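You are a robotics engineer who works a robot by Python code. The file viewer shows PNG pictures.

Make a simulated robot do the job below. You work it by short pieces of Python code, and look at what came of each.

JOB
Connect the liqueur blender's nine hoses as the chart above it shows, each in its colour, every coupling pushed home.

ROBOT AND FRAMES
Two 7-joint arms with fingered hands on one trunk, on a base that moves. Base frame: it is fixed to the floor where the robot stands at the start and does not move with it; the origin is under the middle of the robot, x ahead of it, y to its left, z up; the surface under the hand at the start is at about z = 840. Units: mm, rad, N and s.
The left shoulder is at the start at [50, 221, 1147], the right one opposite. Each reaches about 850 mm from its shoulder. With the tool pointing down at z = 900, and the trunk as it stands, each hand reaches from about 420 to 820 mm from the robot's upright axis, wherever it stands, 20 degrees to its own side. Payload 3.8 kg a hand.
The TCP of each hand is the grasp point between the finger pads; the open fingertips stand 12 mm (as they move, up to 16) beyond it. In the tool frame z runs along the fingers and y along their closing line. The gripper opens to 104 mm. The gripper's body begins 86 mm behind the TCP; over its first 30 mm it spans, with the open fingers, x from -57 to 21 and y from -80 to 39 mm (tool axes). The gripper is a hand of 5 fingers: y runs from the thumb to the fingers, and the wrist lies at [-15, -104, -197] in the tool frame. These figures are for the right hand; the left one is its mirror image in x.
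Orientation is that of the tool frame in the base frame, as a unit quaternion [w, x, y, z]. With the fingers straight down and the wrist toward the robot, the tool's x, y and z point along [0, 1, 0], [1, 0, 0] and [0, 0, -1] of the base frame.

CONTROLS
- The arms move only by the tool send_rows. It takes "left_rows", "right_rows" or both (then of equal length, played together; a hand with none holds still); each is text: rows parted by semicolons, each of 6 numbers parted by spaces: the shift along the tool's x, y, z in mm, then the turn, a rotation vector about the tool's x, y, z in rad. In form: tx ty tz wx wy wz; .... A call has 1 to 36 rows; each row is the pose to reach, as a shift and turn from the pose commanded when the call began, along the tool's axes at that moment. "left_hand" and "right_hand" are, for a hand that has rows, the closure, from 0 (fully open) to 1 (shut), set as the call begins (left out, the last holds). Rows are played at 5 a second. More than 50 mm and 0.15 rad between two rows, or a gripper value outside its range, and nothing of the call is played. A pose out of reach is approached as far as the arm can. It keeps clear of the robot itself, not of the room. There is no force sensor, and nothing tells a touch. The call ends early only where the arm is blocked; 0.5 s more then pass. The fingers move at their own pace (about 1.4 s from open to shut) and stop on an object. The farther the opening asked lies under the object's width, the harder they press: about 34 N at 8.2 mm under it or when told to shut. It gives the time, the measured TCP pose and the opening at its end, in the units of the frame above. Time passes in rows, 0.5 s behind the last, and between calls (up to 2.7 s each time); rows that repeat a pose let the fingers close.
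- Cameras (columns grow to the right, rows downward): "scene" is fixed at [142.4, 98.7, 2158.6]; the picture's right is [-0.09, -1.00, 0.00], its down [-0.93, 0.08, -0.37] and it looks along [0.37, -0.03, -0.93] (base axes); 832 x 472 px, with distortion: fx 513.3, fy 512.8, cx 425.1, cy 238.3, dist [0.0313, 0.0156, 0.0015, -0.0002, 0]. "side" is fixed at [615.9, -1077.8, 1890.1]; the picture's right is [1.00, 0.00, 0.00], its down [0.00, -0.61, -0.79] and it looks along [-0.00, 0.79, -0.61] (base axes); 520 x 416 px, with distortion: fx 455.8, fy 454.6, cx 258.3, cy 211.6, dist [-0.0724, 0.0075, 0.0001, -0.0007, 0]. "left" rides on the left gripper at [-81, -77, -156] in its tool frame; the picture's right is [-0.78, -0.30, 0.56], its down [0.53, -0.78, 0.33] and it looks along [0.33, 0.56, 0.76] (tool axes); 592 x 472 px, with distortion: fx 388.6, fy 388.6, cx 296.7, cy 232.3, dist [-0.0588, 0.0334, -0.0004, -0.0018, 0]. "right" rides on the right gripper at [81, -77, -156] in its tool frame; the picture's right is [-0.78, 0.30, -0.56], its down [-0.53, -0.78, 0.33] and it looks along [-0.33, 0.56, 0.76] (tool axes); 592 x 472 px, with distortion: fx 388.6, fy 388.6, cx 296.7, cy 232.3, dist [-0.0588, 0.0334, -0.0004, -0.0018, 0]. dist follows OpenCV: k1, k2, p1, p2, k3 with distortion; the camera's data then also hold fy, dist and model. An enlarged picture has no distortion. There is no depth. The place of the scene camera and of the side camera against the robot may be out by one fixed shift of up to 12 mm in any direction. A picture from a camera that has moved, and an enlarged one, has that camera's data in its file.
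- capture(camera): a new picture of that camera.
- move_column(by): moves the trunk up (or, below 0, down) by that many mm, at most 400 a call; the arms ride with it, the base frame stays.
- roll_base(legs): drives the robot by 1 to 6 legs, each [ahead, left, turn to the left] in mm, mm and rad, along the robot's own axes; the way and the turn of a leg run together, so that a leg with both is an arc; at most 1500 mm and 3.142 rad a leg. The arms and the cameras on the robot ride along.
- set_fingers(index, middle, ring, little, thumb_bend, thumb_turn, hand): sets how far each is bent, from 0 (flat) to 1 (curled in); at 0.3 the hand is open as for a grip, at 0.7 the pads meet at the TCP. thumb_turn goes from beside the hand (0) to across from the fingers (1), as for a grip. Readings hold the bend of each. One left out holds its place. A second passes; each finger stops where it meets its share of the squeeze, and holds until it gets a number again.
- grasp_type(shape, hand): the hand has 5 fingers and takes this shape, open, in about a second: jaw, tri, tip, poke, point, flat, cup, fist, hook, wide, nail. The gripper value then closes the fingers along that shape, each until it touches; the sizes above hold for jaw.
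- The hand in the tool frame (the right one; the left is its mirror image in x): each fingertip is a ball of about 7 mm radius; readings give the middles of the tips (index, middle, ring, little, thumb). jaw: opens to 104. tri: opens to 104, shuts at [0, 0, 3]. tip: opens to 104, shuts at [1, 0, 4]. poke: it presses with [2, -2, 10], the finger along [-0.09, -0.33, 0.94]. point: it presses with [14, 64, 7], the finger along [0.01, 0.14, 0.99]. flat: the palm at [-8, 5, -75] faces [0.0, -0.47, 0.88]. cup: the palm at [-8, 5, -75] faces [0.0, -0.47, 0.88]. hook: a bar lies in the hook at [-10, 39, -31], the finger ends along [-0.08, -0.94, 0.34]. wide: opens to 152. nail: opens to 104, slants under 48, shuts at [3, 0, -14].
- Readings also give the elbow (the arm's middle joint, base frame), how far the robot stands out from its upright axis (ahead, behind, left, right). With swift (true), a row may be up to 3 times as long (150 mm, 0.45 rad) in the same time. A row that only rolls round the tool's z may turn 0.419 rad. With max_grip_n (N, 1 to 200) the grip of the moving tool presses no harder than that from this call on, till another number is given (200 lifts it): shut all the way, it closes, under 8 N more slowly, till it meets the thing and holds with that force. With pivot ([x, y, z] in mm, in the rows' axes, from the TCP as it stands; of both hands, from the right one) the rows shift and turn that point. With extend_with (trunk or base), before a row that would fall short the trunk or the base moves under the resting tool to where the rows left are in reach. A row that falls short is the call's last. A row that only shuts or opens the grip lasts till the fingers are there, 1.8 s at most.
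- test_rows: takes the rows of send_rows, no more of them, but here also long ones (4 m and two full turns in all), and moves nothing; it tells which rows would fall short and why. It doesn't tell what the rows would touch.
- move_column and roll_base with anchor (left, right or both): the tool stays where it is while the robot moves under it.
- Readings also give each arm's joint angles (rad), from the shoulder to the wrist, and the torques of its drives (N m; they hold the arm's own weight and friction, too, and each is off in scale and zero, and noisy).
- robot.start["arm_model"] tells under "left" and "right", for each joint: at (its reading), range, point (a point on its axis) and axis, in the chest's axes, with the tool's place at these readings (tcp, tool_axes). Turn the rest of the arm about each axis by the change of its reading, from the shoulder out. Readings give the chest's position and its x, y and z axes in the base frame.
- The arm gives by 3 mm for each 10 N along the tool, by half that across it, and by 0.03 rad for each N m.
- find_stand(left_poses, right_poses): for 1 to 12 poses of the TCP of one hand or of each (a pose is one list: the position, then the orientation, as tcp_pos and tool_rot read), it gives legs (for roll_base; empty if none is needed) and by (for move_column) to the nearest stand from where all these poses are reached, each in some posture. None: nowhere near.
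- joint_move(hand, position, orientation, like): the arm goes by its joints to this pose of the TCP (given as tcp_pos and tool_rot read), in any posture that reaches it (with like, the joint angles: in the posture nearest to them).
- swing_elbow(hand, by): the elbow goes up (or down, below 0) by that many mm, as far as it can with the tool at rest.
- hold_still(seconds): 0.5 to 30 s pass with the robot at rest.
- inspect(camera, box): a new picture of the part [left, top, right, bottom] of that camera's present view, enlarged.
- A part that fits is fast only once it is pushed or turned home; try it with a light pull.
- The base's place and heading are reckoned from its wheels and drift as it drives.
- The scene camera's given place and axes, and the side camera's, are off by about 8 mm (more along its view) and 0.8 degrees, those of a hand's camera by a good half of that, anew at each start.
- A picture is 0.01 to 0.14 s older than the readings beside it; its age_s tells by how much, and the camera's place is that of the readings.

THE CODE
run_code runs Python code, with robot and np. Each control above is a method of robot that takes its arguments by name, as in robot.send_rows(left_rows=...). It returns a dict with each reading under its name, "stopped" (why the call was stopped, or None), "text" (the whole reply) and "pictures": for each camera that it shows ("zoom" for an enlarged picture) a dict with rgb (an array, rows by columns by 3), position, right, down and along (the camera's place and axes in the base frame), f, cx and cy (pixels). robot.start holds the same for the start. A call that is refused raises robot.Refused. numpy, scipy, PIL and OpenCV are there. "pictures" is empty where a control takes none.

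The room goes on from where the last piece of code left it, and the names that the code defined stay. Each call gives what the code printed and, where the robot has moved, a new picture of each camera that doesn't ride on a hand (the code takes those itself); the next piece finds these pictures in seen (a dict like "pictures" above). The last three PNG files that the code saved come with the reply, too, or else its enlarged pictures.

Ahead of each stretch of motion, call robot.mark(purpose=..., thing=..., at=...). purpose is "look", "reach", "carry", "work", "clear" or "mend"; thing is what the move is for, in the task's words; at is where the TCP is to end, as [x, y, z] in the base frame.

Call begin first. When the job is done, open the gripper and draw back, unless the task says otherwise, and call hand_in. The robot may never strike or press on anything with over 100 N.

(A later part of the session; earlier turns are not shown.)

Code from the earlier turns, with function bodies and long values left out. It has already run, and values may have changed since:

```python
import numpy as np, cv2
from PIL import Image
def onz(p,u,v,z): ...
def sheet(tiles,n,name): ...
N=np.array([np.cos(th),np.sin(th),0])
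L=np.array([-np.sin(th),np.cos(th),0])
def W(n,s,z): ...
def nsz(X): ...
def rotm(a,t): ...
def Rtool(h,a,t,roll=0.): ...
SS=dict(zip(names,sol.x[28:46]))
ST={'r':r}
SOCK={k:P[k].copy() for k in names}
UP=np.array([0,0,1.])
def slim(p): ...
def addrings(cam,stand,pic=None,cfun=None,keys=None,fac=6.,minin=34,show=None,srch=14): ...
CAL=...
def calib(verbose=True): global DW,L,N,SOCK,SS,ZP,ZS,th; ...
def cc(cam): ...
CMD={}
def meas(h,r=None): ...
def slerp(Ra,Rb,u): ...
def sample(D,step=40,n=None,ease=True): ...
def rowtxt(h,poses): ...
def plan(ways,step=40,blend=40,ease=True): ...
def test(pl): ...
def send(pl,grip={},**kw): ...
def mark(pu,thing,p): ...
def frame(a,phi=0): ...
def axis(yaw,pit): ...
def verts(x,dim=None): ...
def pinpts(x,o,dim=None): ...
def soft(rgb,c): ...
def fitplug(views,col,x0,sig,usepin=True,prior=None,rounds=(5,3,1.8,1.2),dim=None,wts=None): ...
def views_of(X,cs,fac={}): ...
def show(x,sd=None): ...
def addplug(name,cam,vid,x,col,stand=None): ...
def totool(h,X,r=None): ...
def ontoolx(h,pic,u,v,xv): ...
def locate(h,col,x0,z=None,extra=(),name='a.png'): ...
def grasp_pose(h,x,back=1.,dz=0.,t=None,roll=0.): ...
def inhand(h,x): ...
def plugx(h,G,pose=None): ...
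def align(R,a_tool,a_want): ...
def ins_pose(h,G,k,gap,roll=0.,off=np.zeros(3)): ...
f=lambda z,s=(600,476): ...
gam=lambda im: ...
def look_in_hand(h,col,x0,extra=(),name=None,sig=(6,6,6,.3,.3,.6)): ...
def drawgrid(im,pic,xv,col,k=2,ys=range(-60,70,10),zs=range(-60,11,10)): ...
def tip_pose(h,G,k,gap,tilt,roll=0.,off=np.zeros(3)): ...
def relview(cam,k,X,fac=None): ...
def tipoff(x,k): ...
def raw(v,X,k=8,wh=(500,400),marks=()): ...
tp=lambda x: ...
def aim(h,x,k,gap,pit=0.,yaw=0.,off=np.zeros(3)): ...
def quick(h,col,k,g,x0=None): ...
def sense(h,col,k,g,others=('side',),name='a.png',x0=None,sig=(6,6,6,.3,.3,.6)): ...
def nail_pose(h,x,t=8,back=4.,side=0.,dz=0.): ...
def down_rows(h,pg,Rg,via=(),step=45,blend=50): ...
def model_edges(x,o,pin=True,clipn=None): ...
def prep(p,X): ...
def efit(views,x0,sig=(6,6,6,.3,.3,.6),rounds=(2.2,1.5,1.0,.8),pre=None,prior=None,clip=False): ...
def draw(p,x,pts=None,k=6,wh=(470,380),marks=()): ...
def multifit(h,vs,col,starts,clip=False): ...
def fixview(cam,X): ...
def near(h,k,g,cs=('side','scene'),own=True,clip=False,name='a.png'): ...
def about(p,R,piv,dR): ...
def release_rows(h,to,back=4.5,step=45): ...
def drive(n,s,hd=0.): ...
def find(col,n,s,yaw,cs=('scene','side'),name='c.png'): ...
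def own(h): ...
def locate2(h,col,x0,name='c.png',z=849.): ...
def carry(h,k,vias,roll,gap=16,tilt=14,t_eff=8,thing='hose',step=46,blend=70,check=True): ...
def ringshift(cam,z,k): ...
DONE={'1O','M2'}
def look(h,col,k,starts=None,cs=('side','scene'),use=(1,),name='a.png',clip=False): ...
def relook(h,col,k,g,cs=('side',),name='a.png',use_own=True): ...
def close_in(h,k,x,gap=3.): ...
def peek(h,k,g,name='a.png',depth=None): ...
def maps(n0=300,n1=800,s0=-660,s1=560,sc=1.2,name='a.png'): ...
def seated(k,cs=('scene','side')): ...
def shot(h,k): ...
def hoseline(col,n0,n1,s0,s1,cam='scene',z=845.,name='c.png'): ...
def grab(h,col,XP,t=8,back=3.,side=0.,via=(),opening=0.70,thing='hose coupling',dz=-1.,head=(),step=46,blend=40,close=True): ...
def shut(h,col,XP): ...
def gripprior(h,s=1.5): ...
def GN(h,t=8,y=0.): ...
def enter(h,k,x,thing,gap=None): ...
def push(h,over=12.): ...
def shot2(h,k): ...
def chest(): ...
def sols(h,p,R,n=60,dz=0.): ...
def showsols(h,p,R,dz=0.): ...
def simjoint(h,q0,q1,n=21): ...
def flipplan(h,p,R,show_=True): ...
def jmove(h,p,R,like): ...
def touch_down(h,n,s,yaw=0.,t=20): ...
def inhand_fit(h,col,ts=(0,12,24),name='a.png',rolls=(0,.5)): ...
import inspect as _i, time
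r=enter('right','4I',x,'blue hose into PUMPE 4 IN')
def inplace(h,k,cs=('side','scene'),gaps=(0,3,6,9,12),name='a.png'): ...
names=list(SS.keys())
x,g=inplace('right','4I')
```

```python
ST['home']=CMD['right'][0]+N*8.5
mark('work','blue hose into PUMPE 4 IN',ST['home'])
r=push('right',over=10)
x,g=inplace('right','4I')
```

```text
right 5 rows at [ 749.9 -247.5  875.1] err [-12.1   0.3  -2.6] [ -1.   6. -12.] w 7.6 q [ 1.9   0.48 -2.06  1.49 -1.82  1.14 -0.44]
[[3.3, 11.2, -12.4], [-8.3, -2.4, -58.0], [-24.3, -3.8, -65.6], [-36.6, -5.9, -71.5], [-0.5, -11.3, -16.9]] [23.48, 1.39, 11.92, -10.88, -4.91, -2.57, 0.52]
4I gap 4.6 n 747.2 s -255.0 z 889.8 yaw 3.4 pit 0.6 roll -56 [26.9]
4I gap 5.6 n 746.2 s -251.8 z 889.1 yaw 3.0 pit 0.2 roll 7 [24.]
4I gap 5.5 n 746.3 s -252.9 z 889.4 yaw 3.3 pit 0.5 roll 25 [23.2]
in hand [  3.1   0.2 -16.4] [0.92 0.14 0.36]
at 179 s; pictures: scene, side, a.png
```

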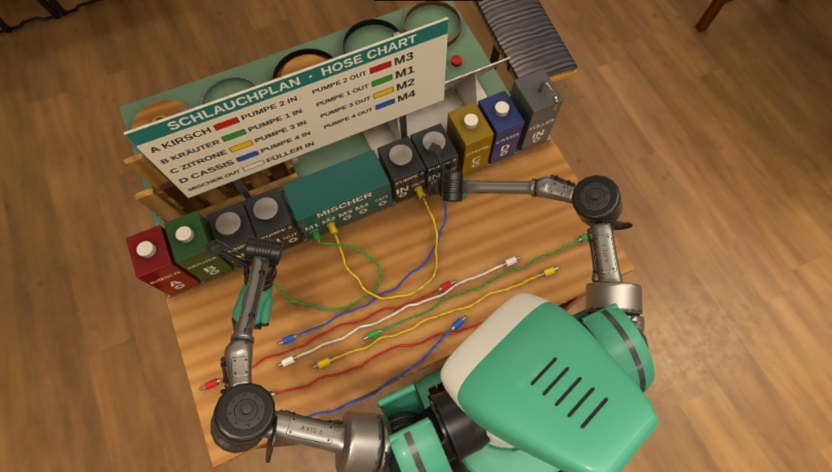

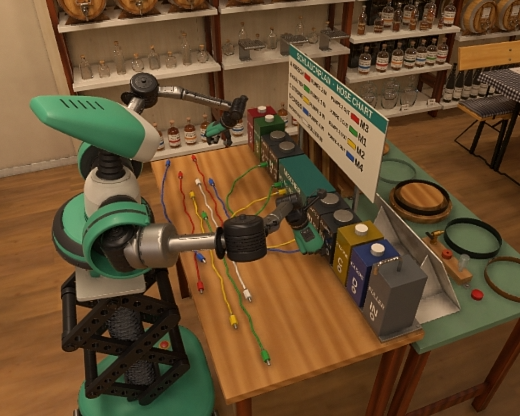

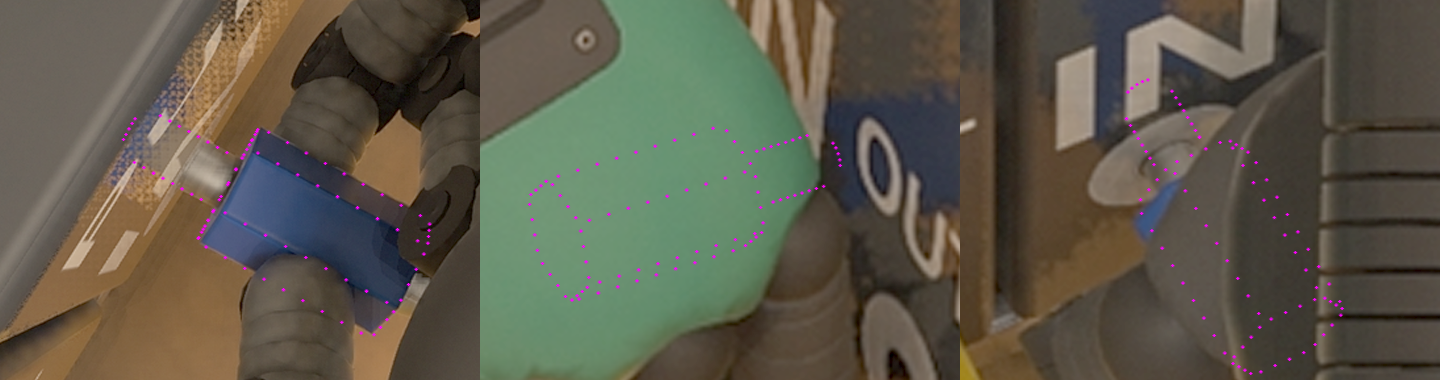

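```python
def rear(h,k,gap,thing,unload=None):
    pb,Ra=CMD[h]; pm,_=meas(h); b=np.array([3. if h=='right' else -3.,-.5,-14.3])
    pu=pb-N*max(0,(pb-pm)@N-1.5) if unload is None else pb-N*unload
    pr=SOCK[k]-N*(28+gap+8.5)-Ra@b
    mark('work',thing,pr+N*(gap+1))
    if (pb-pu)@N>2: send({h:[(pu,Ra)]})
    r=send({h:[(pu,Ra),(pu,Ra),((pu+pr)/2,Ra),(pr,Ra)]},{h:0.76},max_grip_n=10)
    ST['rear']=pr; return r
def rear2(h,k,gap,over=10.5):
    pr,Ra=CMD[h]; d=gap+over
    r=send({h:[(pr,Ra),(pr,Ra),(pr+N*d/3,Ra),(pr+N*d*2/3,Ra),(pr+N*d,Ra)]},{h:0.93},max_grip_n=20); print(r[h+'_fingertips'],r[h+'_joint torques']); return r
r=rear('right','4I',5.,'blue hose into PUMPE 4 IN'); print(r['right_fingertips'])
x,g=inplace('right','4I')
```

```text
right 1 rows at [ 748.7 -248.1  875.2] err [-2.7 -0.3 -2.5] [ 0.  5. -8.] w 6.9 q [ 1.91  0.49 -2.06  1.52 -1.83  1.14 -0.43]
right 4 rows at [ 725.9 -247.5  876.1] err [-1.2 -1.2 -0.2] [-1.  2. -5.] w 25.6 q [ 1.93  0.53 -2.07  1.63 -1.87  1.16 -0.36]
[[1.6, 20.0, -14.2], [-9.0, -3.9, -46.9], [-25.3, -6.4, -54.4], [-36.4, -8.1, -62.3], [1.9, -19.6, -14.9]]
4I gap 6.2 n 745.6 s -251.4 z 888.9 yaw -1.7 pit 1.0 roll 2 [42.7]
4I gap 6.3 n 745.6 s -251.4 z 888.9 yaw -1.8 pit 1.0 roll 2 [40.2]
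4I gap 6.2 n 745.6 s -251.4 z 888.9 yaw -1.8 pit 1.2 roll 2 [39.3]
in hand [23.   2.2 -5.6] [0.93 0.22 0.31]
at 182 s; pictures: scene, side, a.png
```

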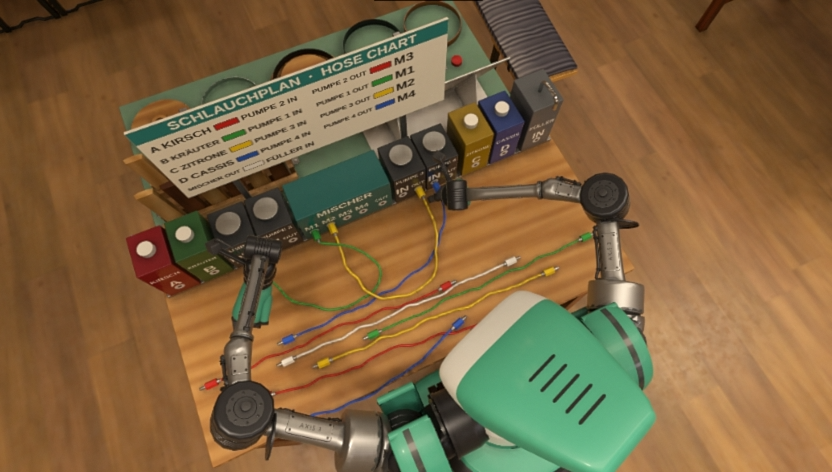

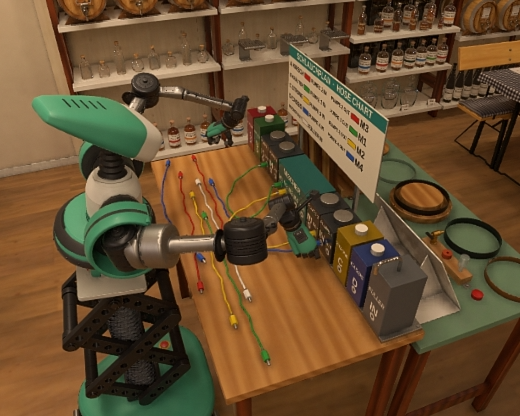

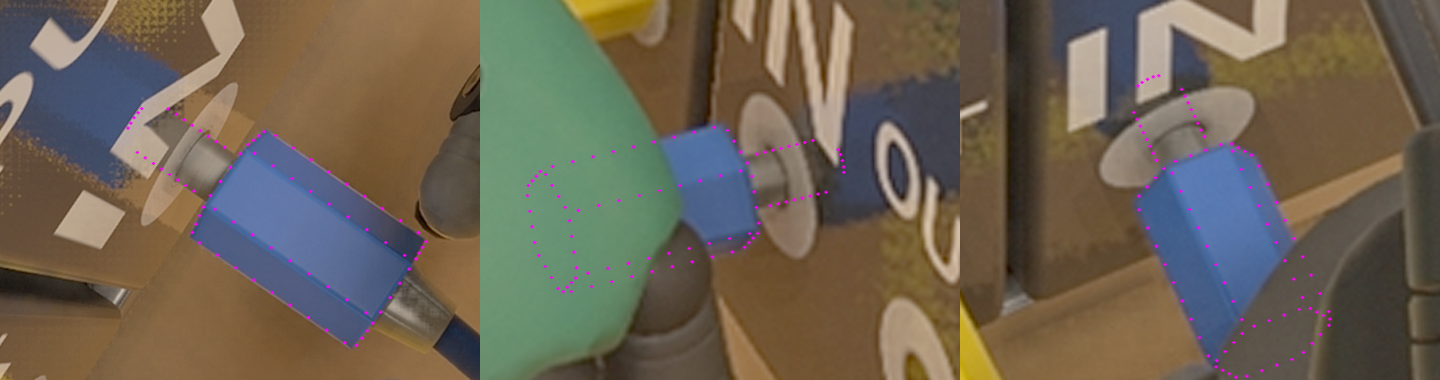

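```python
r=rear2('right','4I',6.2)
x,g=inplace('right','4I')
```

```text
right 5 rows at [ 737.7 -247.7  875.5] err [-6.2 -1.4 -0.8] [ 0.  3. -8.] w 9.3 q [ 1.92  0.51 -2.06  1.57 -1.85  1.15 -0.4 ]
[[3.0, 11.4, -12.8], [-8.0, -3.1, -57.8], [-25.4, -6.1, -64.6], [-36.8, -6.3, -69.9], [-0.8, -12.6, -15.9]] [18.56, 0.32, 9.97, -5.38, -2.58, -1.62, 0.36]
4I gap -0.3 n 752.2 s -251.7 z 888.7 yaw -1.7 pit 2.2 roll 6 [35.2]
4I gap -0.5 n 752.4 s -251.6 z 889.0 yaw -1.6 pit 3.8 roll 6 [35.1]
4I gap -0.5 n 752.3 s -251.6 z 888.9 yaw -1.6 pit 3.7 roll 6 [33.7]
in hand [18.4  1.  -7.7] [0.93 0.21 0.3 ]
at 184 s; pictures: scene, side, a.png
```

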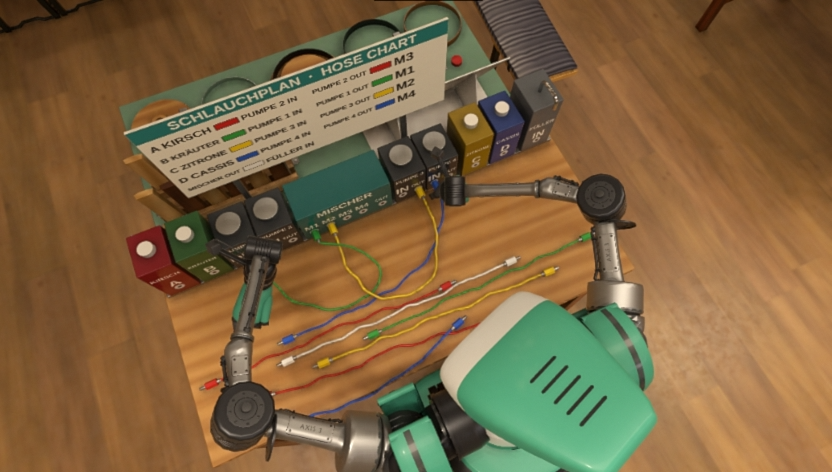

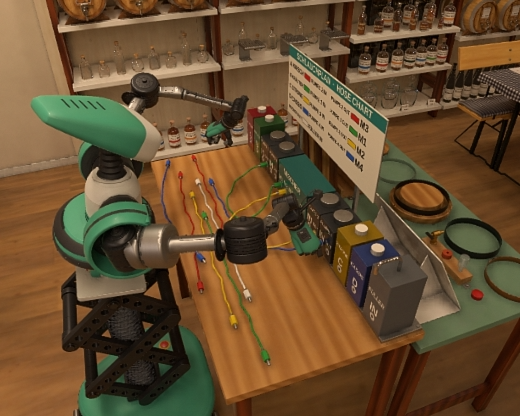

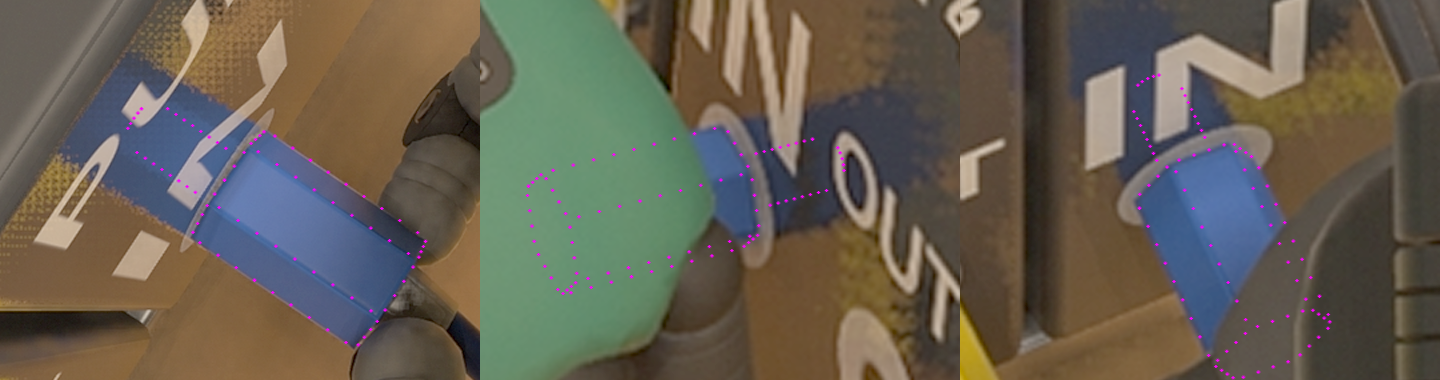

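```python
DONE.add('4I')
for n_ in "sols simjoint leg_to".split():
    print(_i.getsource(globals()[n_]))
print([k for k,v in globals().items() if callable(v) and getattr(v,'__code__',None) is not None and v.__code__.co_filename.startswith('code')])
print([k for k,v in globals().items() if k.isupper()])
for h in ('left','right'): print([ (np.round(j['range'],2).tolist()) for j in robot.start['arm_model'][h]['joints']] if 'joints' in robot.start['arm_model'][h] else robot.start['arm_model'][h])
```

```text
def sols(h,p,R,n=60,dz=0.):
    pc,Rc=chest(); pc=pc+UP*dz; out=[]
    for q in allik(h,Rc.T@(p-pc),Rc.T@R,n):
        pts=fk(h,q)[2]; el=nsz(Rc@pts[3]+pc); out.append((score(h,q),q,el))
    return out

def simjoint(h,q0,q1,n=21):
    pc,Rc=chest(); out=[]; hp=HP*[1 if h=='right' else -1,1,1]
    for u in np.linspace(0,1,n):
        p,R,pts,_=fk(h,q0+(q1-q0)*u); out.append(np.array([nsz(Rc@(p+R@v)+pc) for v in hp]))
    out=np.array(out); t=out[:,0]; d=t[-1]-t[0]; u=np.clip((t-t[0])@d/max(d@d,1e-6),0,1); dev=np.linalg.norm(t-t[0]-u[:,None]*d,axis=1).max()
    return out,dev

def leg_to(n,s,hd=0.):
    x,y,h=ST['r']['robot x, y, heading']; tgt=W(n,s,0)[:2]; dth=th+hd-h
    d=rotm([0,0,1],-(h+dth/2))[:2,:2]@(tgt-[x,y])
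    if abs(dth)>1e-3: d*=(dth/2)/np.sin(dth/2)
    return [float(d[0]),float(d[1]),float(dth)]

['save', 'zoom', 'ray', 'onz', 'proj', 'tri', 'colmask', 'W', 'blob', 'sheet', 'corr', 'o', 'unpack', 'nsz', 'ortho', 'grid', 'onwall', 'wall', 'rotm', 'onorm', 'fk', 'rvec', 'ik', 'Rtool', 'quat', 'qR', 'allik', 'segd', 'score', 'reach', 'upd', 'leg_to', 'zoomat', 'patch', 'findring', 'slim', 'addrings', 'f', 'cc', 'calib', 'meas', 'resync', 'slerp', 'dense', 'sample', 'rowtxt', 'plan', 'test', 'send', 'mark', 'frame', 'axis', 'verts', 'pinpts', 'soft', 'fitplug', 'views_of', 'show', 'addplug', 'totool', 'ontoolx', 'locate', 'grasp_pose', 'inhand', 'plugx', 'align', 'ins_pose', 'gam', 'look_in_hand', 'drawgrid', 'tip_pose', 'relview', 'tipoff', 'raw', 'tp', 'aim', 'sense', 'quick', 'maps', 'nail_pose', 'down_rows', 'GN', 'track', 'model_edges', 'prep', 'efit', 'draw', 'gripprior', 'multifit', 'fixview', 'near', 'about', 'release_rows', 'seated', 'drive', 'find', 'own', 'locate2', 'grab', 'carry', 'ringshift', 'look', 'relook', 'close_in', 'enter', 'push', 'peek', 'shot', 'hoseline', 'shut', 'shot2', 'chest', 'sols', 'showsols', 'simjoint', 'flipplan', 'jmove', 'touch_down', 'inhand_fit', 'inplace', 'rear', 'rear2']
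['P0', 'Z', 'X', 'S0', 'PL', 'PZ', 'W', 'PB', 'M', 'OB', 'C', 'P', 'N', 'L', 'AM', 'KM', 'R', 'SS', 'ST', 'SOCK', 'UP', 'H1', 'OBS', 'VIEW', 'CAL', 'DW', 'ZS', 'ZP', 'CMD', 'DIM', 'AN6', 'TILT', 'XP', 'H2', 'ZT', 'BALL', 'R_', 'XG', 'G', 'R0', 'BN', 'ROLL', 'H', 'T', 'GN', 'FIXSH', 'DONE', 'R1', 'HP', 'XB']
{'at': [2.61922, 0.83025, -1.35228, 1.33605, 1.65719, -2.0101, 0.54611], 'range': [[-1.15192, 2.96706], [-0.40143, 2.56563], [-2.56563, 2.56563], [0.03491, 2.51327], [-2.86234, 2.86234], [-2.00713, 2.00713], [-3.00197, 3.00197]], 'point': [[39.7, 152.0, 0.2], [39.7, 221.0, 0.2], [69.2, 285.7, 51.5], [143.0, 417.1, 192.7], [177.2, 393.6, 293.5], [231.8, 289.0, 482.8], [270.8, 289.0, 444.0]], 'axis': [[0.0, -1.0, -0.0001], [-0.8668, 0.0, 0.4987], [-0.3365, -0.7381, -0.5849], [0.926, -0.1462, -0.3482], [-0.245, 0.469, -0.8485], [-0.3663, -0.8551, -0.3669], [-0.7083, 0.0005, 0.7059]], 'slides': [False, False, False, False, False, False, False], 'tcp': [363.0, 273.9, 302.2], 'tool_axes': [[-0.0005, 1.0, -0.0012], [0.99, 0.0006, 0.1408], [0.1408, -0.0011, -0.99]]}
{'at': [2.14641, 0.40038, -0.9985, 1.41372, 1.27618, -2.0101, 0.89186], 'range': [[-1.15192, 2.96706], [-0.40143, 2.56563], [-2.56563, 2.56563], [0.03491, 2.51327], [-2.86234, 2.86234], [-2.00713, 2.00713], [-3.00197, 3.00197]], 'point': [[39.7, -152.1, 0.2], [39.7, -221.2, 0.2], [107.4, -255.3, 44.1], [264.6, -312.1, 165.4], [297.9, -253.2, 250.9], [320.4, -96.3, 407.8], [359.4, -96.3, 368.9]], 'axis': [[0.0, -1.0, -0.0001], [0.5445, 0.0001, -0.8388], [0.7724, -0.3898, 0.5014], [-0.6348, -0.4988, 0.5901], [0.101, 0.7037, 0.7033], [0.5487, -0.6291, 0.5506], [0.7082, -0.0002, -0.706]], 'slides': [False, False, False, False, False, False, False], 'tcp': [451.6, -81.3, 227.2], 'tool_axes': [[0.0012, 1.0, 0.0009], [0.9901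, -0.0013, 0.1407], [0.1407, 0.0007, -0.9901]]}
at 184 s; pictures: none, as the robot has not moved
```

```python
S0n=-137
def best(h,p,R,n=24):
    o=[s for s in sols(h,p,R,n) if s[2][2]>960]
    out=[]
    for sg in (1,-1):
        oo=[s[0] for s in o if np.sign(s[1][5])==sg]; out.append(max(oo) if oo else np.nan)
    return '%5.2f/%5.2f'%tuple(out)
t0=time.time()
h='right'
print('ds   ins-10  ins+10  ins+25 | own(500) own(420) | cross(500) cross(420)')
for ds in (-550,-450,-350,-250,-150,-50,50,150,250,350,450):
    row=[]
    for ro in(-10,10,25):
        p,R=tip_pose(h,GN(h,8,0.),'4I',-16,14,ro); p=p+L*(S0n+ds-SS['4I']); row.append(best(h,p,R))
    for yw in(-90,90):
        for n in(500,420):
            p,R=nail_pose(h,[n,S0n+ds,849,np.radians(yw)]); row.append(best(h,p,R))
    print(ds,*row,round(time.time()-t0))
```

```text
ds   ins-10  ins+10  ins+25 | own(500) own(420) | cross(500) cross(420)
-550  0.17/ 0.62  0.51/ 0.84  0.91/ 0.76  0.27/ 0.31  0.34/ 0.21  0.50/ 0.45  0.45/ 0.38 4
-450  0.06/ 0.43  0.67/ 0.15  0.60/ 0.90  0.27/ 0.10  0.18/ 0.32  0.45/ 0.46  0.30/ 0.25 6
-350  0.22/ 0.24  0.61/ 0.41  0.45/ 0.19  0.24/ 0.16  0.22/ 0.03  0.20/ 0.20   nan/  nan 10
-250  0.10/ 0.16  0.52/ 0.45  0.62/ 0.58  0.10/ 0.03  0.36/ 0.03  0.05/ 0.05   nan/  nan 14
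-150  0.31/  nan  0.05/ 0.33  0.56/  nan  0.38/ 0.39  0.04/ 0.45   nan/  nan   nan/  nan 17
-50  0.22/ 0.18  0.29/ 0.17  0.26/ 0.22  0.44/ 0.34  0.32/ 0.11  0.12/  nan   nan/  nan 20
50   nan/  nan   nan/ 0.16  0.40/ 0.37  0.23/ 0.25  0.39/ 0.40  0.33/ 0.33  0.03/ 0.03 22
150   nan/  nan   nan/  nan   nan/  nan   nan/  nan  0.14/ 0.13  0.15/ 0.39   nan/ 0.13 24
250   nan/  nan   nan/  nan   nan/  nan   nan/  nan   nan/  nan  0.15/ 0.15   nan/  nan 25
350   nan/  nan   nan/  nan   nan/  nan   nan/  nan   nan/  nan   nan/  nan   nan/  nan 26
450   nan/  nan   nan/  nan   nan/  nan   nan/  nan   nan/  nan   nan/  nan   nan/  nan 26
at 184 s; pictures: none, as the robot has not moved
```

```python
XB=find('b',534,268,90); print(hoseline('r',480,560,220,320,name='b.png'))
h='right'
for s0 in (20,50,80,110,140,170):
    d=L*(S0n-s0); row=[]
    for ro in (0,12,25):
        p,R=tip_pose(h,GN(h,8,0.),'D',-22,14,ro); row.append(best(h,p+d,R,30))
    for ro in (0,10,20):
        p,R=nail_pose(h,XB); p,R=about(p,R,W(*XB[:3]),rotm(L,np.radians(ro))); row.append(best(h,p+d,R,30))
    print(s0,*row)
```

```text
b n 533.3 s 266.4 z 847.3 yaw 91.0 pit -0.7 roll 1 sd [0.08 0.09 0.19] [0.3 0.5 0.7] [39.7 39.1]
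[(np.float64(512.7), 320, 5.7), (np.float64(510.0), 310, 5.7), (np.float64(507.8), 300, 5.3), (np.float64(506.5), 290, 5.3), (np.float64(505.8), 280, 5.0), (np.float64(505.3), 270, 5.3), (np.float64(505.7), 260, 5.7), (np.float64(505.0), 250, 5.7), (np.float64(503.0), 240, 5.7), (np.float64(503.2), 230, 5.3)]
20  0.35/ 0.62  0.75/ 0.70  0.83/ 0.64  0.08/ 0.17  0.11/ 0.17  0.16/ 0.12
50  0.16/ 0.56  0.67/ 0.58  0.86/ 0.89  0.23/ 0.28  0.28/  nan  0.27/ 0.27
80  0.37/ 0.42  0.40/ 0.92  0.86/ 0.86  0.33/ 0.39  0.19/ 0.38  0.34/ 0.38
110  0.66/ 0.88  0.87/ 0.91  0.69/ 0.69  0.40/ 0.42  0.27/ 0.35  0.47/ 0.48
140  0.51/ 0.77  0.37/ 0.76  0.40/ 0.40  0.43/ 0.47  0.56/ 0.59  0.55/ 0.58
170  0.56/ 0.74  0.53/ 0.53   nan/  nan  0.35/ 0.45  0.52/ 0.51  0.68/ 0.60
at 184 s; pictures: c.png, b.png
```

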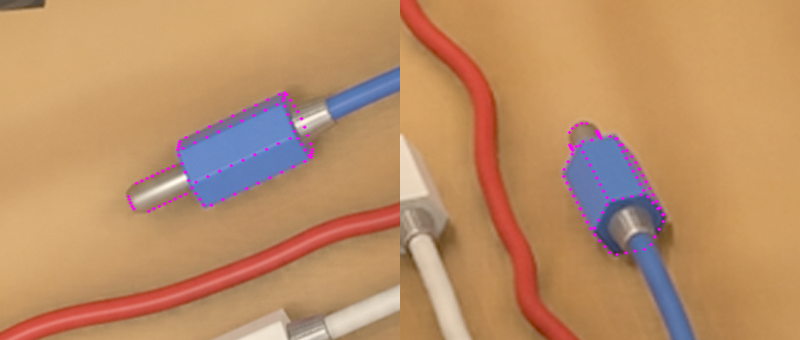

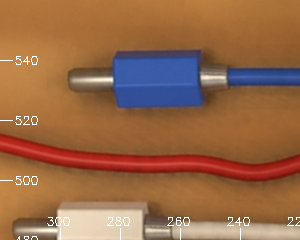

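```python
sd_=cc('side')(seen['side'])
print('shelf foot',[nsz(onz(sd_,u,v,0)).round() for u,v in((20,222),(100,205),(150,200))])
h='right'
Rt=Rtool(h,axis(np.radians(35),0),np.radians(10),np.radians(8)); pt=W(640,-215,975)
rows=release_rows(h,[(pt,Rt)],back=8)
print(test({h:rows}))
mark('clear','blue hose at PUMPE 4 IN',pt)
r=send({h:rows},{h:0.70},max_grip_n=200)
tl,_=seated('4I'); sheet(tl,2,'a.png')
```

```text
shelf foot [array([-532., 1481.,    0.]), array([  -4., 1486.,    0.]), array([ 334., 1424.,    0.])]
every row is in reach
right fingertips at the last pose, as now bent (base frame): [[686.0, 12.0, 986.0], [668.0, 2.0, 1031.0], [656.0, -11.0, 1035.0], [649.0, -22.0, 1038.0], [665.0, 22.0, 992.0]]
right 9 rows at [ 639.4 -215.1  974.9] err [-0.6 -0.1 -0.1] [-4.  3.  4.] w 31.6 q [ 2.21  0.47 -2.02  1.86 -1.69  1.47 -0.78]
4I gap 0.1 n 751.8 s -251.6 z 889.6 yaw -0.7 pit 1.1 roll 3 [27.4 28.9]
at 187 s; pictures: scene, side, a.png
```

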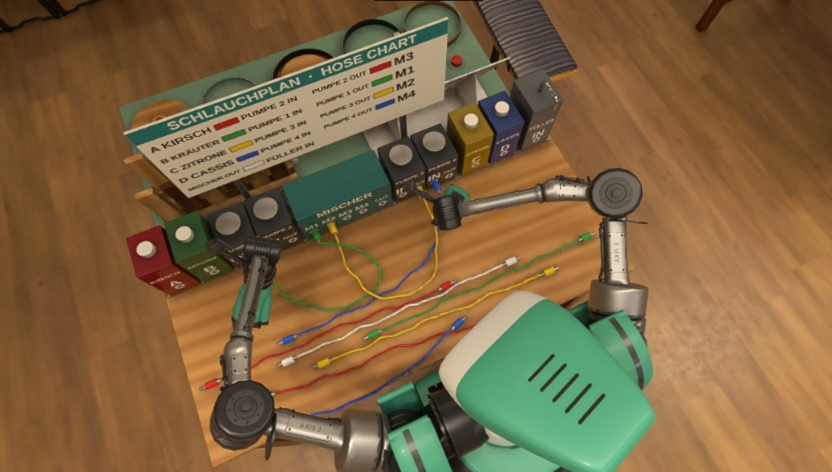

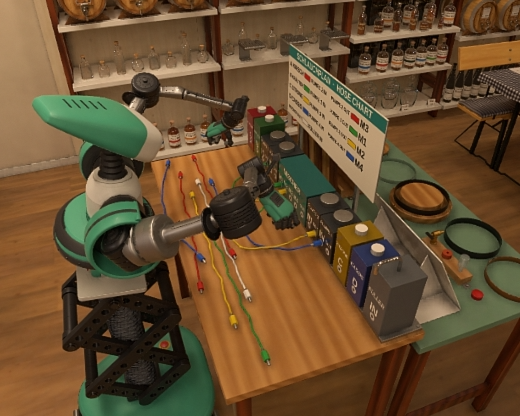

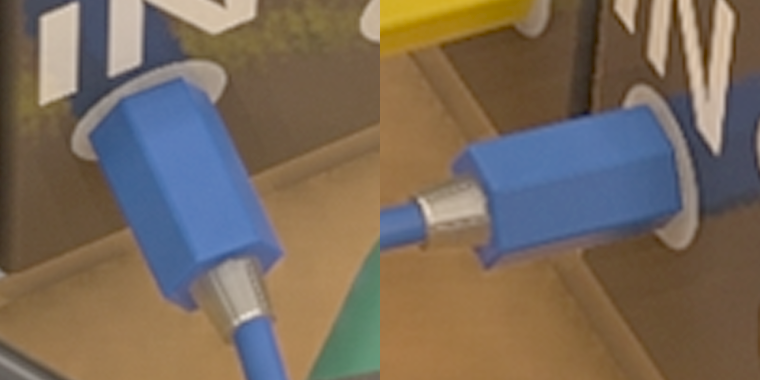

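```python
mark('reach','blue hose, free coupling',CMD['right'][0]+L*222)
drive(125,85)
for cam in('left','right'):
    o=addrings(cam,CAL['stand'],cfun=cc(cam),fac=5,keys=[k for k in names if k not in DONE]); print(cam,list(o))
calib()
```

```text
stand [129.3  86.2   0. ] 0.006 {'left': array([583., 525., 991.]), 'right': array([639.,  10., 974.])}
left []
right ['M3', 'M4', 'MO', '3I', '4O', 'C', 'D']
rms 0.31 wall [  0.357 766.254 889.554 852.77 ] sd [0.002 0.96  1.667 1.744] s 7.2 1.7
scene [ -3.7 -10.8  -4.8] [-11.7  -7.  -12.1]
side [13.5  1.7  6.7] [ -4.4 -16.   -1.4]
left [ 3.3 -2.6  3.6] [-2.8 -4.8 -1. ]
right [-1.2  1.2 -2. ] [-4.2 -2.8  4.4]
{0: array([-0.807,  2.957, -0.007]), 1: array([-1.453,  2.14 , -0.007]), 2: array([-0.034,  0.377, -0.003])} last views [array([-0.3, -0.3, -0.3,  0.5, -0.9,  0.5]), array([ 0.4, -0.3, -0.3,  0.6,  0.7,  0.5]), array([ 0.3, -0.2, -0.9,  0.4,  0.5,  1.1])]
at 189 s; pictures: scene, side, 682_zoom.png, 683_zoom.png, 684_zoom.png
```

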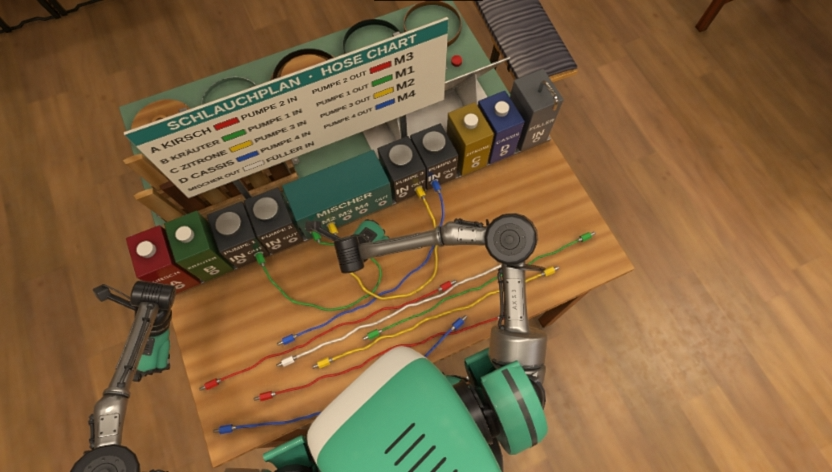

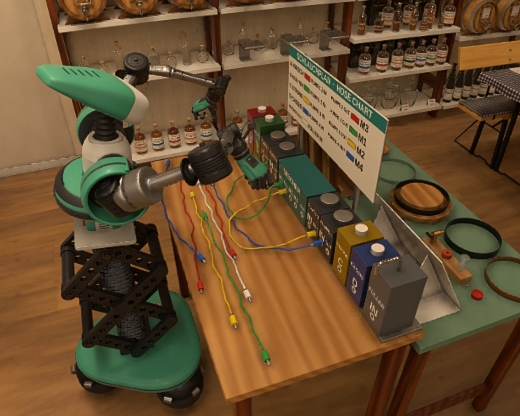

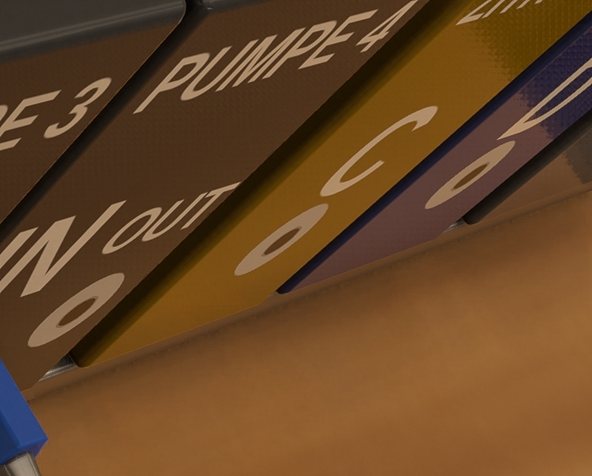

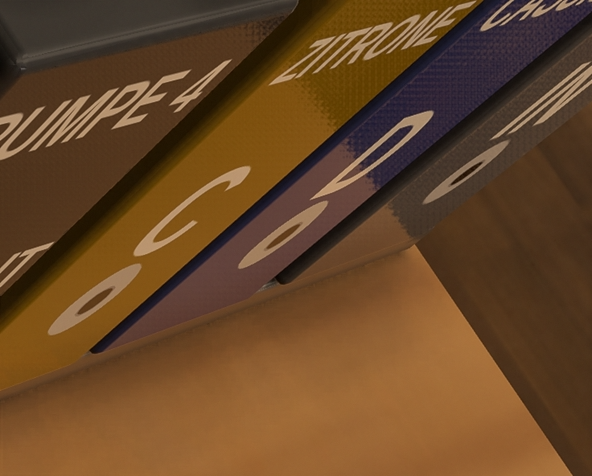

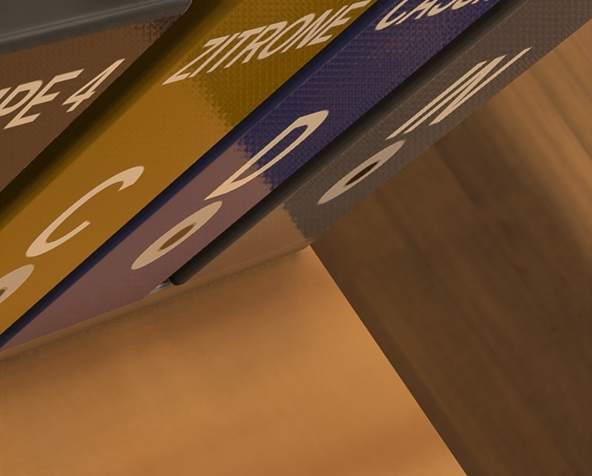

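```python
XB=find('b',533,266,90,cs=('scene',))
def hover(h,col,XP,via=(),up=32,thing='hose coupling',opening=.70,head=(),side=0.,step=46,go=True):
    pg,Rg=nail_pose(h,XP,8,3.,side,-1.); sv=CMD[h]
    if head: CMD[h]=head[-1]
    rows=list(head)+plan({h:list(via)+[(pg+UP*(up+35),Rg),(pg+UP*up,Rg)]},step=step,blend=40)[h]; CMD[h]=sv
    t_=test({h:rows[-35:]+[(pg,Rg)]})
    if not t_.startswith('every') or not go: print(len(rows),t_[:420]); return None
    mark('reach',thing,pg); r=send({h:rows},{h:opening},max_grip_n=200)
    return locate2(h,col,XP,z=848.5)
XP=hover('right','b',XB,thing='blue hose, free coupling')
```

```text
b n 532.6 s 265.8 z 849.0 yaw 90.7 pit -0.0 roll 1 sd [0.7  0.46 2.56] [0.3 0.8 0.8] [42.8]
right 9 rows at [534.4 262.3 866. ] err [ 0.8 -0.5  0.7] [-8.  2.  3.] w 31.6 q [ 1.82 -0.08 -1.9   1.74 -2.2   1.31 -1.11]
plug n 533.3 s 267.7 z 848.5 yaw 90.6 pit -0.3 roll 4 [48.1] | free z 845.6
at 191 s; pictures: scene, side, c.png
```

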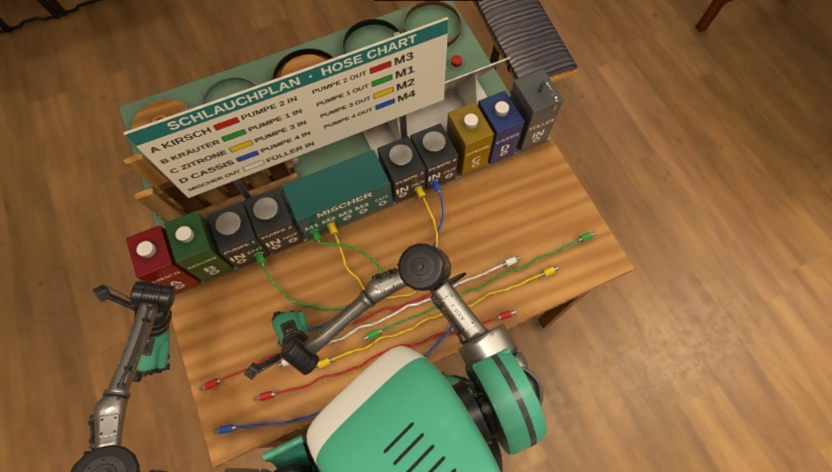

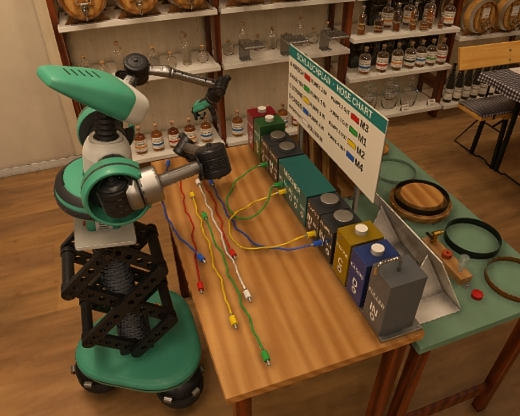

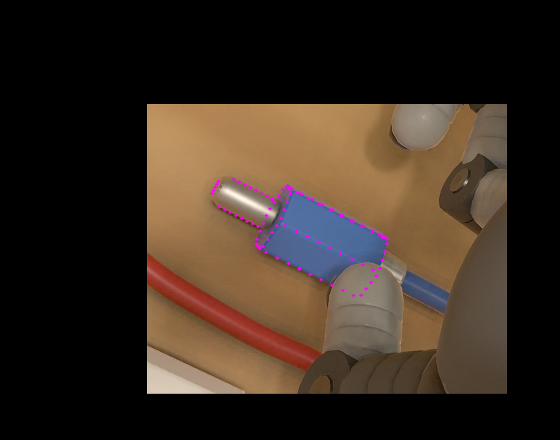

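```python
def take(h,col,XP,nudge=0.,first=5.,hi=4.,back=3.,close=True,dz=-1.):
    """nudge: mm to the coupling's left (cross(UP,pin)); the hand lands 'first' off and slides the rest"""
    pg,Rg=nail_pose(h,XP,8,back,nudge,dz); sd=np.cross(UP,axis(XP[3],0))
    if nudge:
        p1=pg-sd*(nudge-np.sign(nudge)*min(first,abs(nudge)))
        rows=[(p1+UP*16,Rg),(p1+UP*(hi+2),Rg),(p1*.6+pg*.4+UP*hi,Rg),(pg+UP*(hi-1),Rg),(pg,Rg)]
    else: rows=[(pg+UP*14,Rg),(pg+UP*4,Rg),(pg,Rg)]
    return rows
def held(h,col,XP,name='a.png'):
    z=own(h); x,sd,s_,_=efit([z],fitplug([z],col,XP,(6,6,2,.3,.05,.2),rounds=(8,6,4,2))[0],sig=(3,3,1,.2,.03,.1)); g=inhand(h,x); print(h,show(x),np.round(s_,1),g['c'].round(1),g['a'].round(2))
    t=draw(z,x,k=6,wh=(560,440)); Image.fromarray(t).save(name); return x,g,t
h='right'
r=send({h:take(h,'b',XP,-11)})
r=send({h:[CMD[h]]},{h:1.0},max_grip_n=5); print(r[h+'_fingertips'])
X2=XP.copy(); X2[0]+=11
x,g,_=held(h,'b',X2)
```

```text
right 5 rows at [545.8 264.7 833.2] err [ 0.6 -0.1 -0.1] [-5.  5.  0.] w 31.6 q [ 1.61 -0.04 -1.83  1.66 -2.37  1.36 -1.22]
right 1 rows at [545.7 265.6 834.8] err [0.5 0.8 1.5] [-4.  3.  2.] w 11.5 q [ 1.6  -0.04 -1.83  1.66 -2.37  1.36 -1.22]
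[[3.0, 12.1, -13.5], [-8.2, -3.4, -53.0], [-25.0, -7.4, -61.1], [-36.0, -7.9, -66.5], [2.8, -16.7, -13.1]]
right n 545.4 s 268.0 z 848.7 yaw 85.3 pit -1.0 roll 1 [36.6] [  4.3  -0.3 -13.5] [0.98 0.09 0.15]
at 194 s; pictures: scene, side, a.png
```

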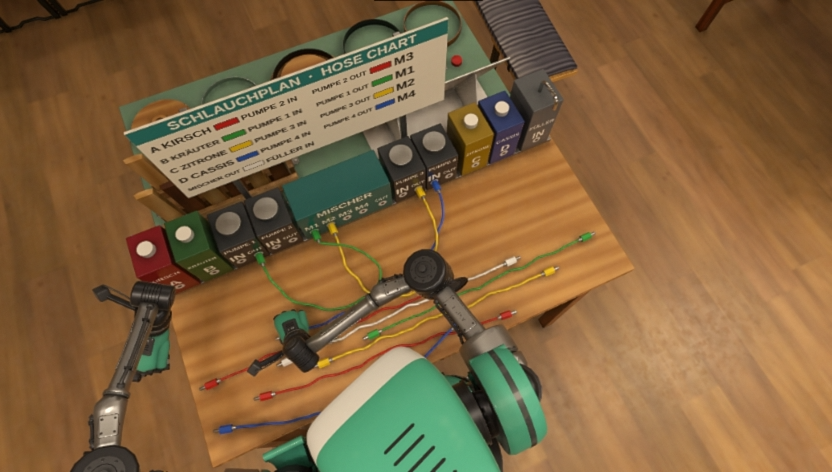

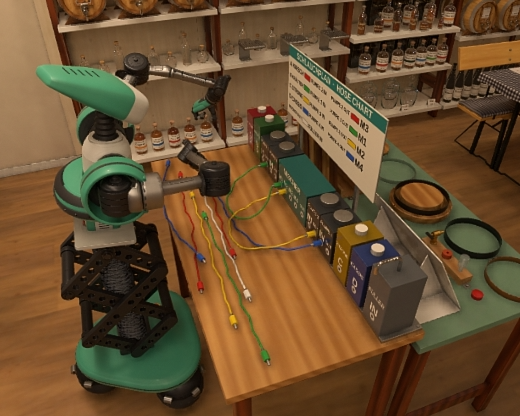

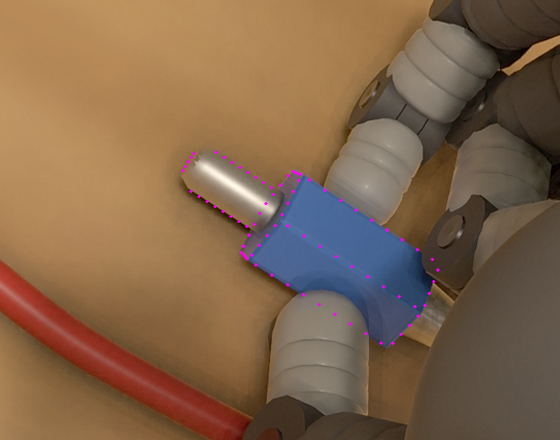

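```python
h='right'
def carry_rows(h,k,vias,roll,gap=16,tilt=14,t_eff=8,step=46,blend=70):
    p0,R0=CMD[h]; pi_,Ri=tip_pose(h,GN(h,t_eff,0.),k,gap,tilt,roll)
    lift=[(p0+UP*d,R0) for d in(4,11,20)]; sv=CMD[h]; CMD[h]=lift[-1]
    way=plan({h:[(W(*v[:3]),slerp(R0,Ri,v[3])) for v in vias]+[(pi_-N*30+UP*6,Ri),(pi_,Ri)]},step=step,blend=blend)[h]; CMD[h]=sv
    pe,Re=tip_pose(h,GN(h,t_eff,0.),k,-23,tilt,roll); pe=pe+UP*30*np.sin(np.radians(tilt))
    return lift,way,(pe,Re)
for nn in (390,410,430,450):
    vias=[(520,240,925,.15),(nn+25,150,990,.65),(nn,-20,1005,1),(nn,-260,1005,1),(490,-450,990,1),(630,-472,915,1)]
    lift,way,e=carry_rows(h,'D',vias,12)
    print(nn,len(way),test({h:(lift+way)[-35:]+[e]})[:330])
```

```text
390 28 right hand would fall short: row 14, 15, 16, 17, 18, 19, 20, 21, 22, 23, 24, 25, 26, 27, 28, 29, 30, 31, 32 (row 14: joint 4 at its end (1 is at the shoulder); short by 6.0 mm and 0.017 rad; another posture of the arm reaches the last pose; with extend_with the robot looks for a place from which the rows are in reach)
right fing
410 28 right hand would fall short: row 15, 16, 17, 18, 19, 20, 21, 22, 23, 24, 25, 26, 27, 28, 29, 30, 31, 32 (row 15: joint 4 at its end (1 is at the shoulder); short by 33.0 mm and 0.07 rad; another posture of the arm reaches the last pose; with extend_with the robot looks for a place from which the rows are in reach)
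right fingerti
430 28 right hand would fall short: row 15, 16, 17, 18, 19, 20, 21, 22, 23, 24, 25, 26, 27, 28, 29, 30 (row 15: joint 4 at its end (1 is at the shoulder); short by 11.0 mm and 0.017 rad; another posture of the arm reaches the last pose; with extend_with the robot looks for a place from which the rows are in reach)
right fingertips at t
450 28 right hand would fall short: row 16, 17, 18, 19, 20, 21, 22, 23, 24, 25, 26, 27, 28 (row 16: joint 4 at its end (1 is at the shoulder); short by 31.0 mm and 0.035 rad; another posture of the arm reaches the last pose; with extend_with the robot looks for a place from which the rows are in reach)
right fingertips at the last pose
at 194 s; pictures: scene, side
```

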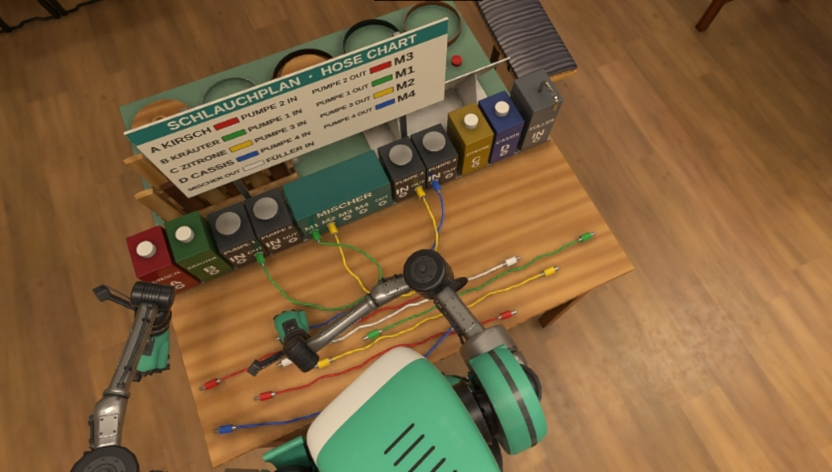

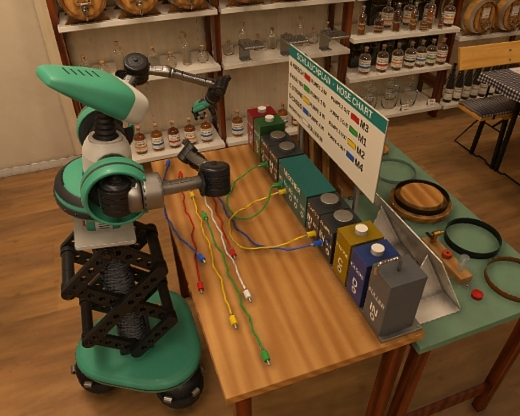

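```python
def Ry(h,yaw,t=8,roll=0.): return Rtool(h,axis(np.radians(yaw),0),np.radians(t),np.radians(roll)*(1 if h=='right' else -1))
def way_to(h,k,vias,roll,gap=16,tilt=14,t_eff=8,step=46,blend=70,start=None):
    """vias: (n,s,z,yaw[,t])"""
    pi_,Ri=tip_pose(h,GN(h,t_eff,0.),k,gap,tilt,roll); sv=CMD[h]
    if start: CMD[h]=start
    way=plan({h:[(W(*v[:3]),Ry(h,*v[3:])) for v in vias]+[(pi_-N*30+UP*6,Ri),(pi_,Ri)]},step=step,blend=blend)[h]; CMD[h]=sv
    pe,Re=tip_pose(h,GN(h,t_eff,0.),k,-23,tilt,roll); pe=pe+UP*30*np.sin(np.radians(tilt))
    return way,(pe,Re)
def lift_rows(h): p0,R0=CMD[h]; return [(p0+UP*d,R0) for d in(4,11,20)]
lift=lift_rows(h)
for nn,yw in ((400,-60),(420,-45),(420,-60),(440,-40),(450,-30)):
    vias=[(520,240,925,70),(nn+25,150,985,20),(nn,-20,995,yw*.8,4),(nn,-260,995,yw,4),(490,-450,985,yw*.4,12),(630,-472,915,0,20,10)]
    way,e=way_to(h,'D',vias,12,start=lift[-1])
    print(nn,yw,len(way),test({h:(lift+way)[-35:]+[e]})[:230])
```

```text
400 -60 34 right hand would fall short: row 24, 25, 26, 27, 28, 29, 30, 31, 32 (row 24: joint 3, 6 at its end (1 is at the shoulder); short by 17.0 mm and 0.017 rad; another posture of the arm reaches the last pose; with extend_with the robo
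420 -45 32 right hand would fall short: row 25, 26, 27, 28, 29, 30, 31 (row 25: joint 3, 6 at its end (1 is at the shoulder); short by 36.0 mm and 0.035 rad; another posture of the arm reaches the last pose; with extend_with the robot looks 
420 -60 34 right hand would fall short: row 24, 25, 26, 27, 28, 29, 30, 31 (row 24: joint 3, 6 at its end (1 is at the shoulder); short by 4.0 mm and 0.0 rad; another posture of the arm reaches the last pose; with extend_with the robot looks
440 -40 32 right hand would fall short: row 25, 26, 27, 28, 29, 30 (row 25: joint 3, 6 at its end (1 is at the shoulder); short by 26.0 mm and 0.035 rad; another posture of the arm reaches the last pose; with extend_with the robot looks for 
450 -30 31 right hand would fall short: row 24, 25, 26, 27, 28, 29 (row 24: joint 3, 6 at its end (1 is at the shoulder); short by 17.0 mm and 0.017 rad; another posture of the arm reaches the last pose; with extend_with the robot looks for
at 194 s; pictures: scene, side
```

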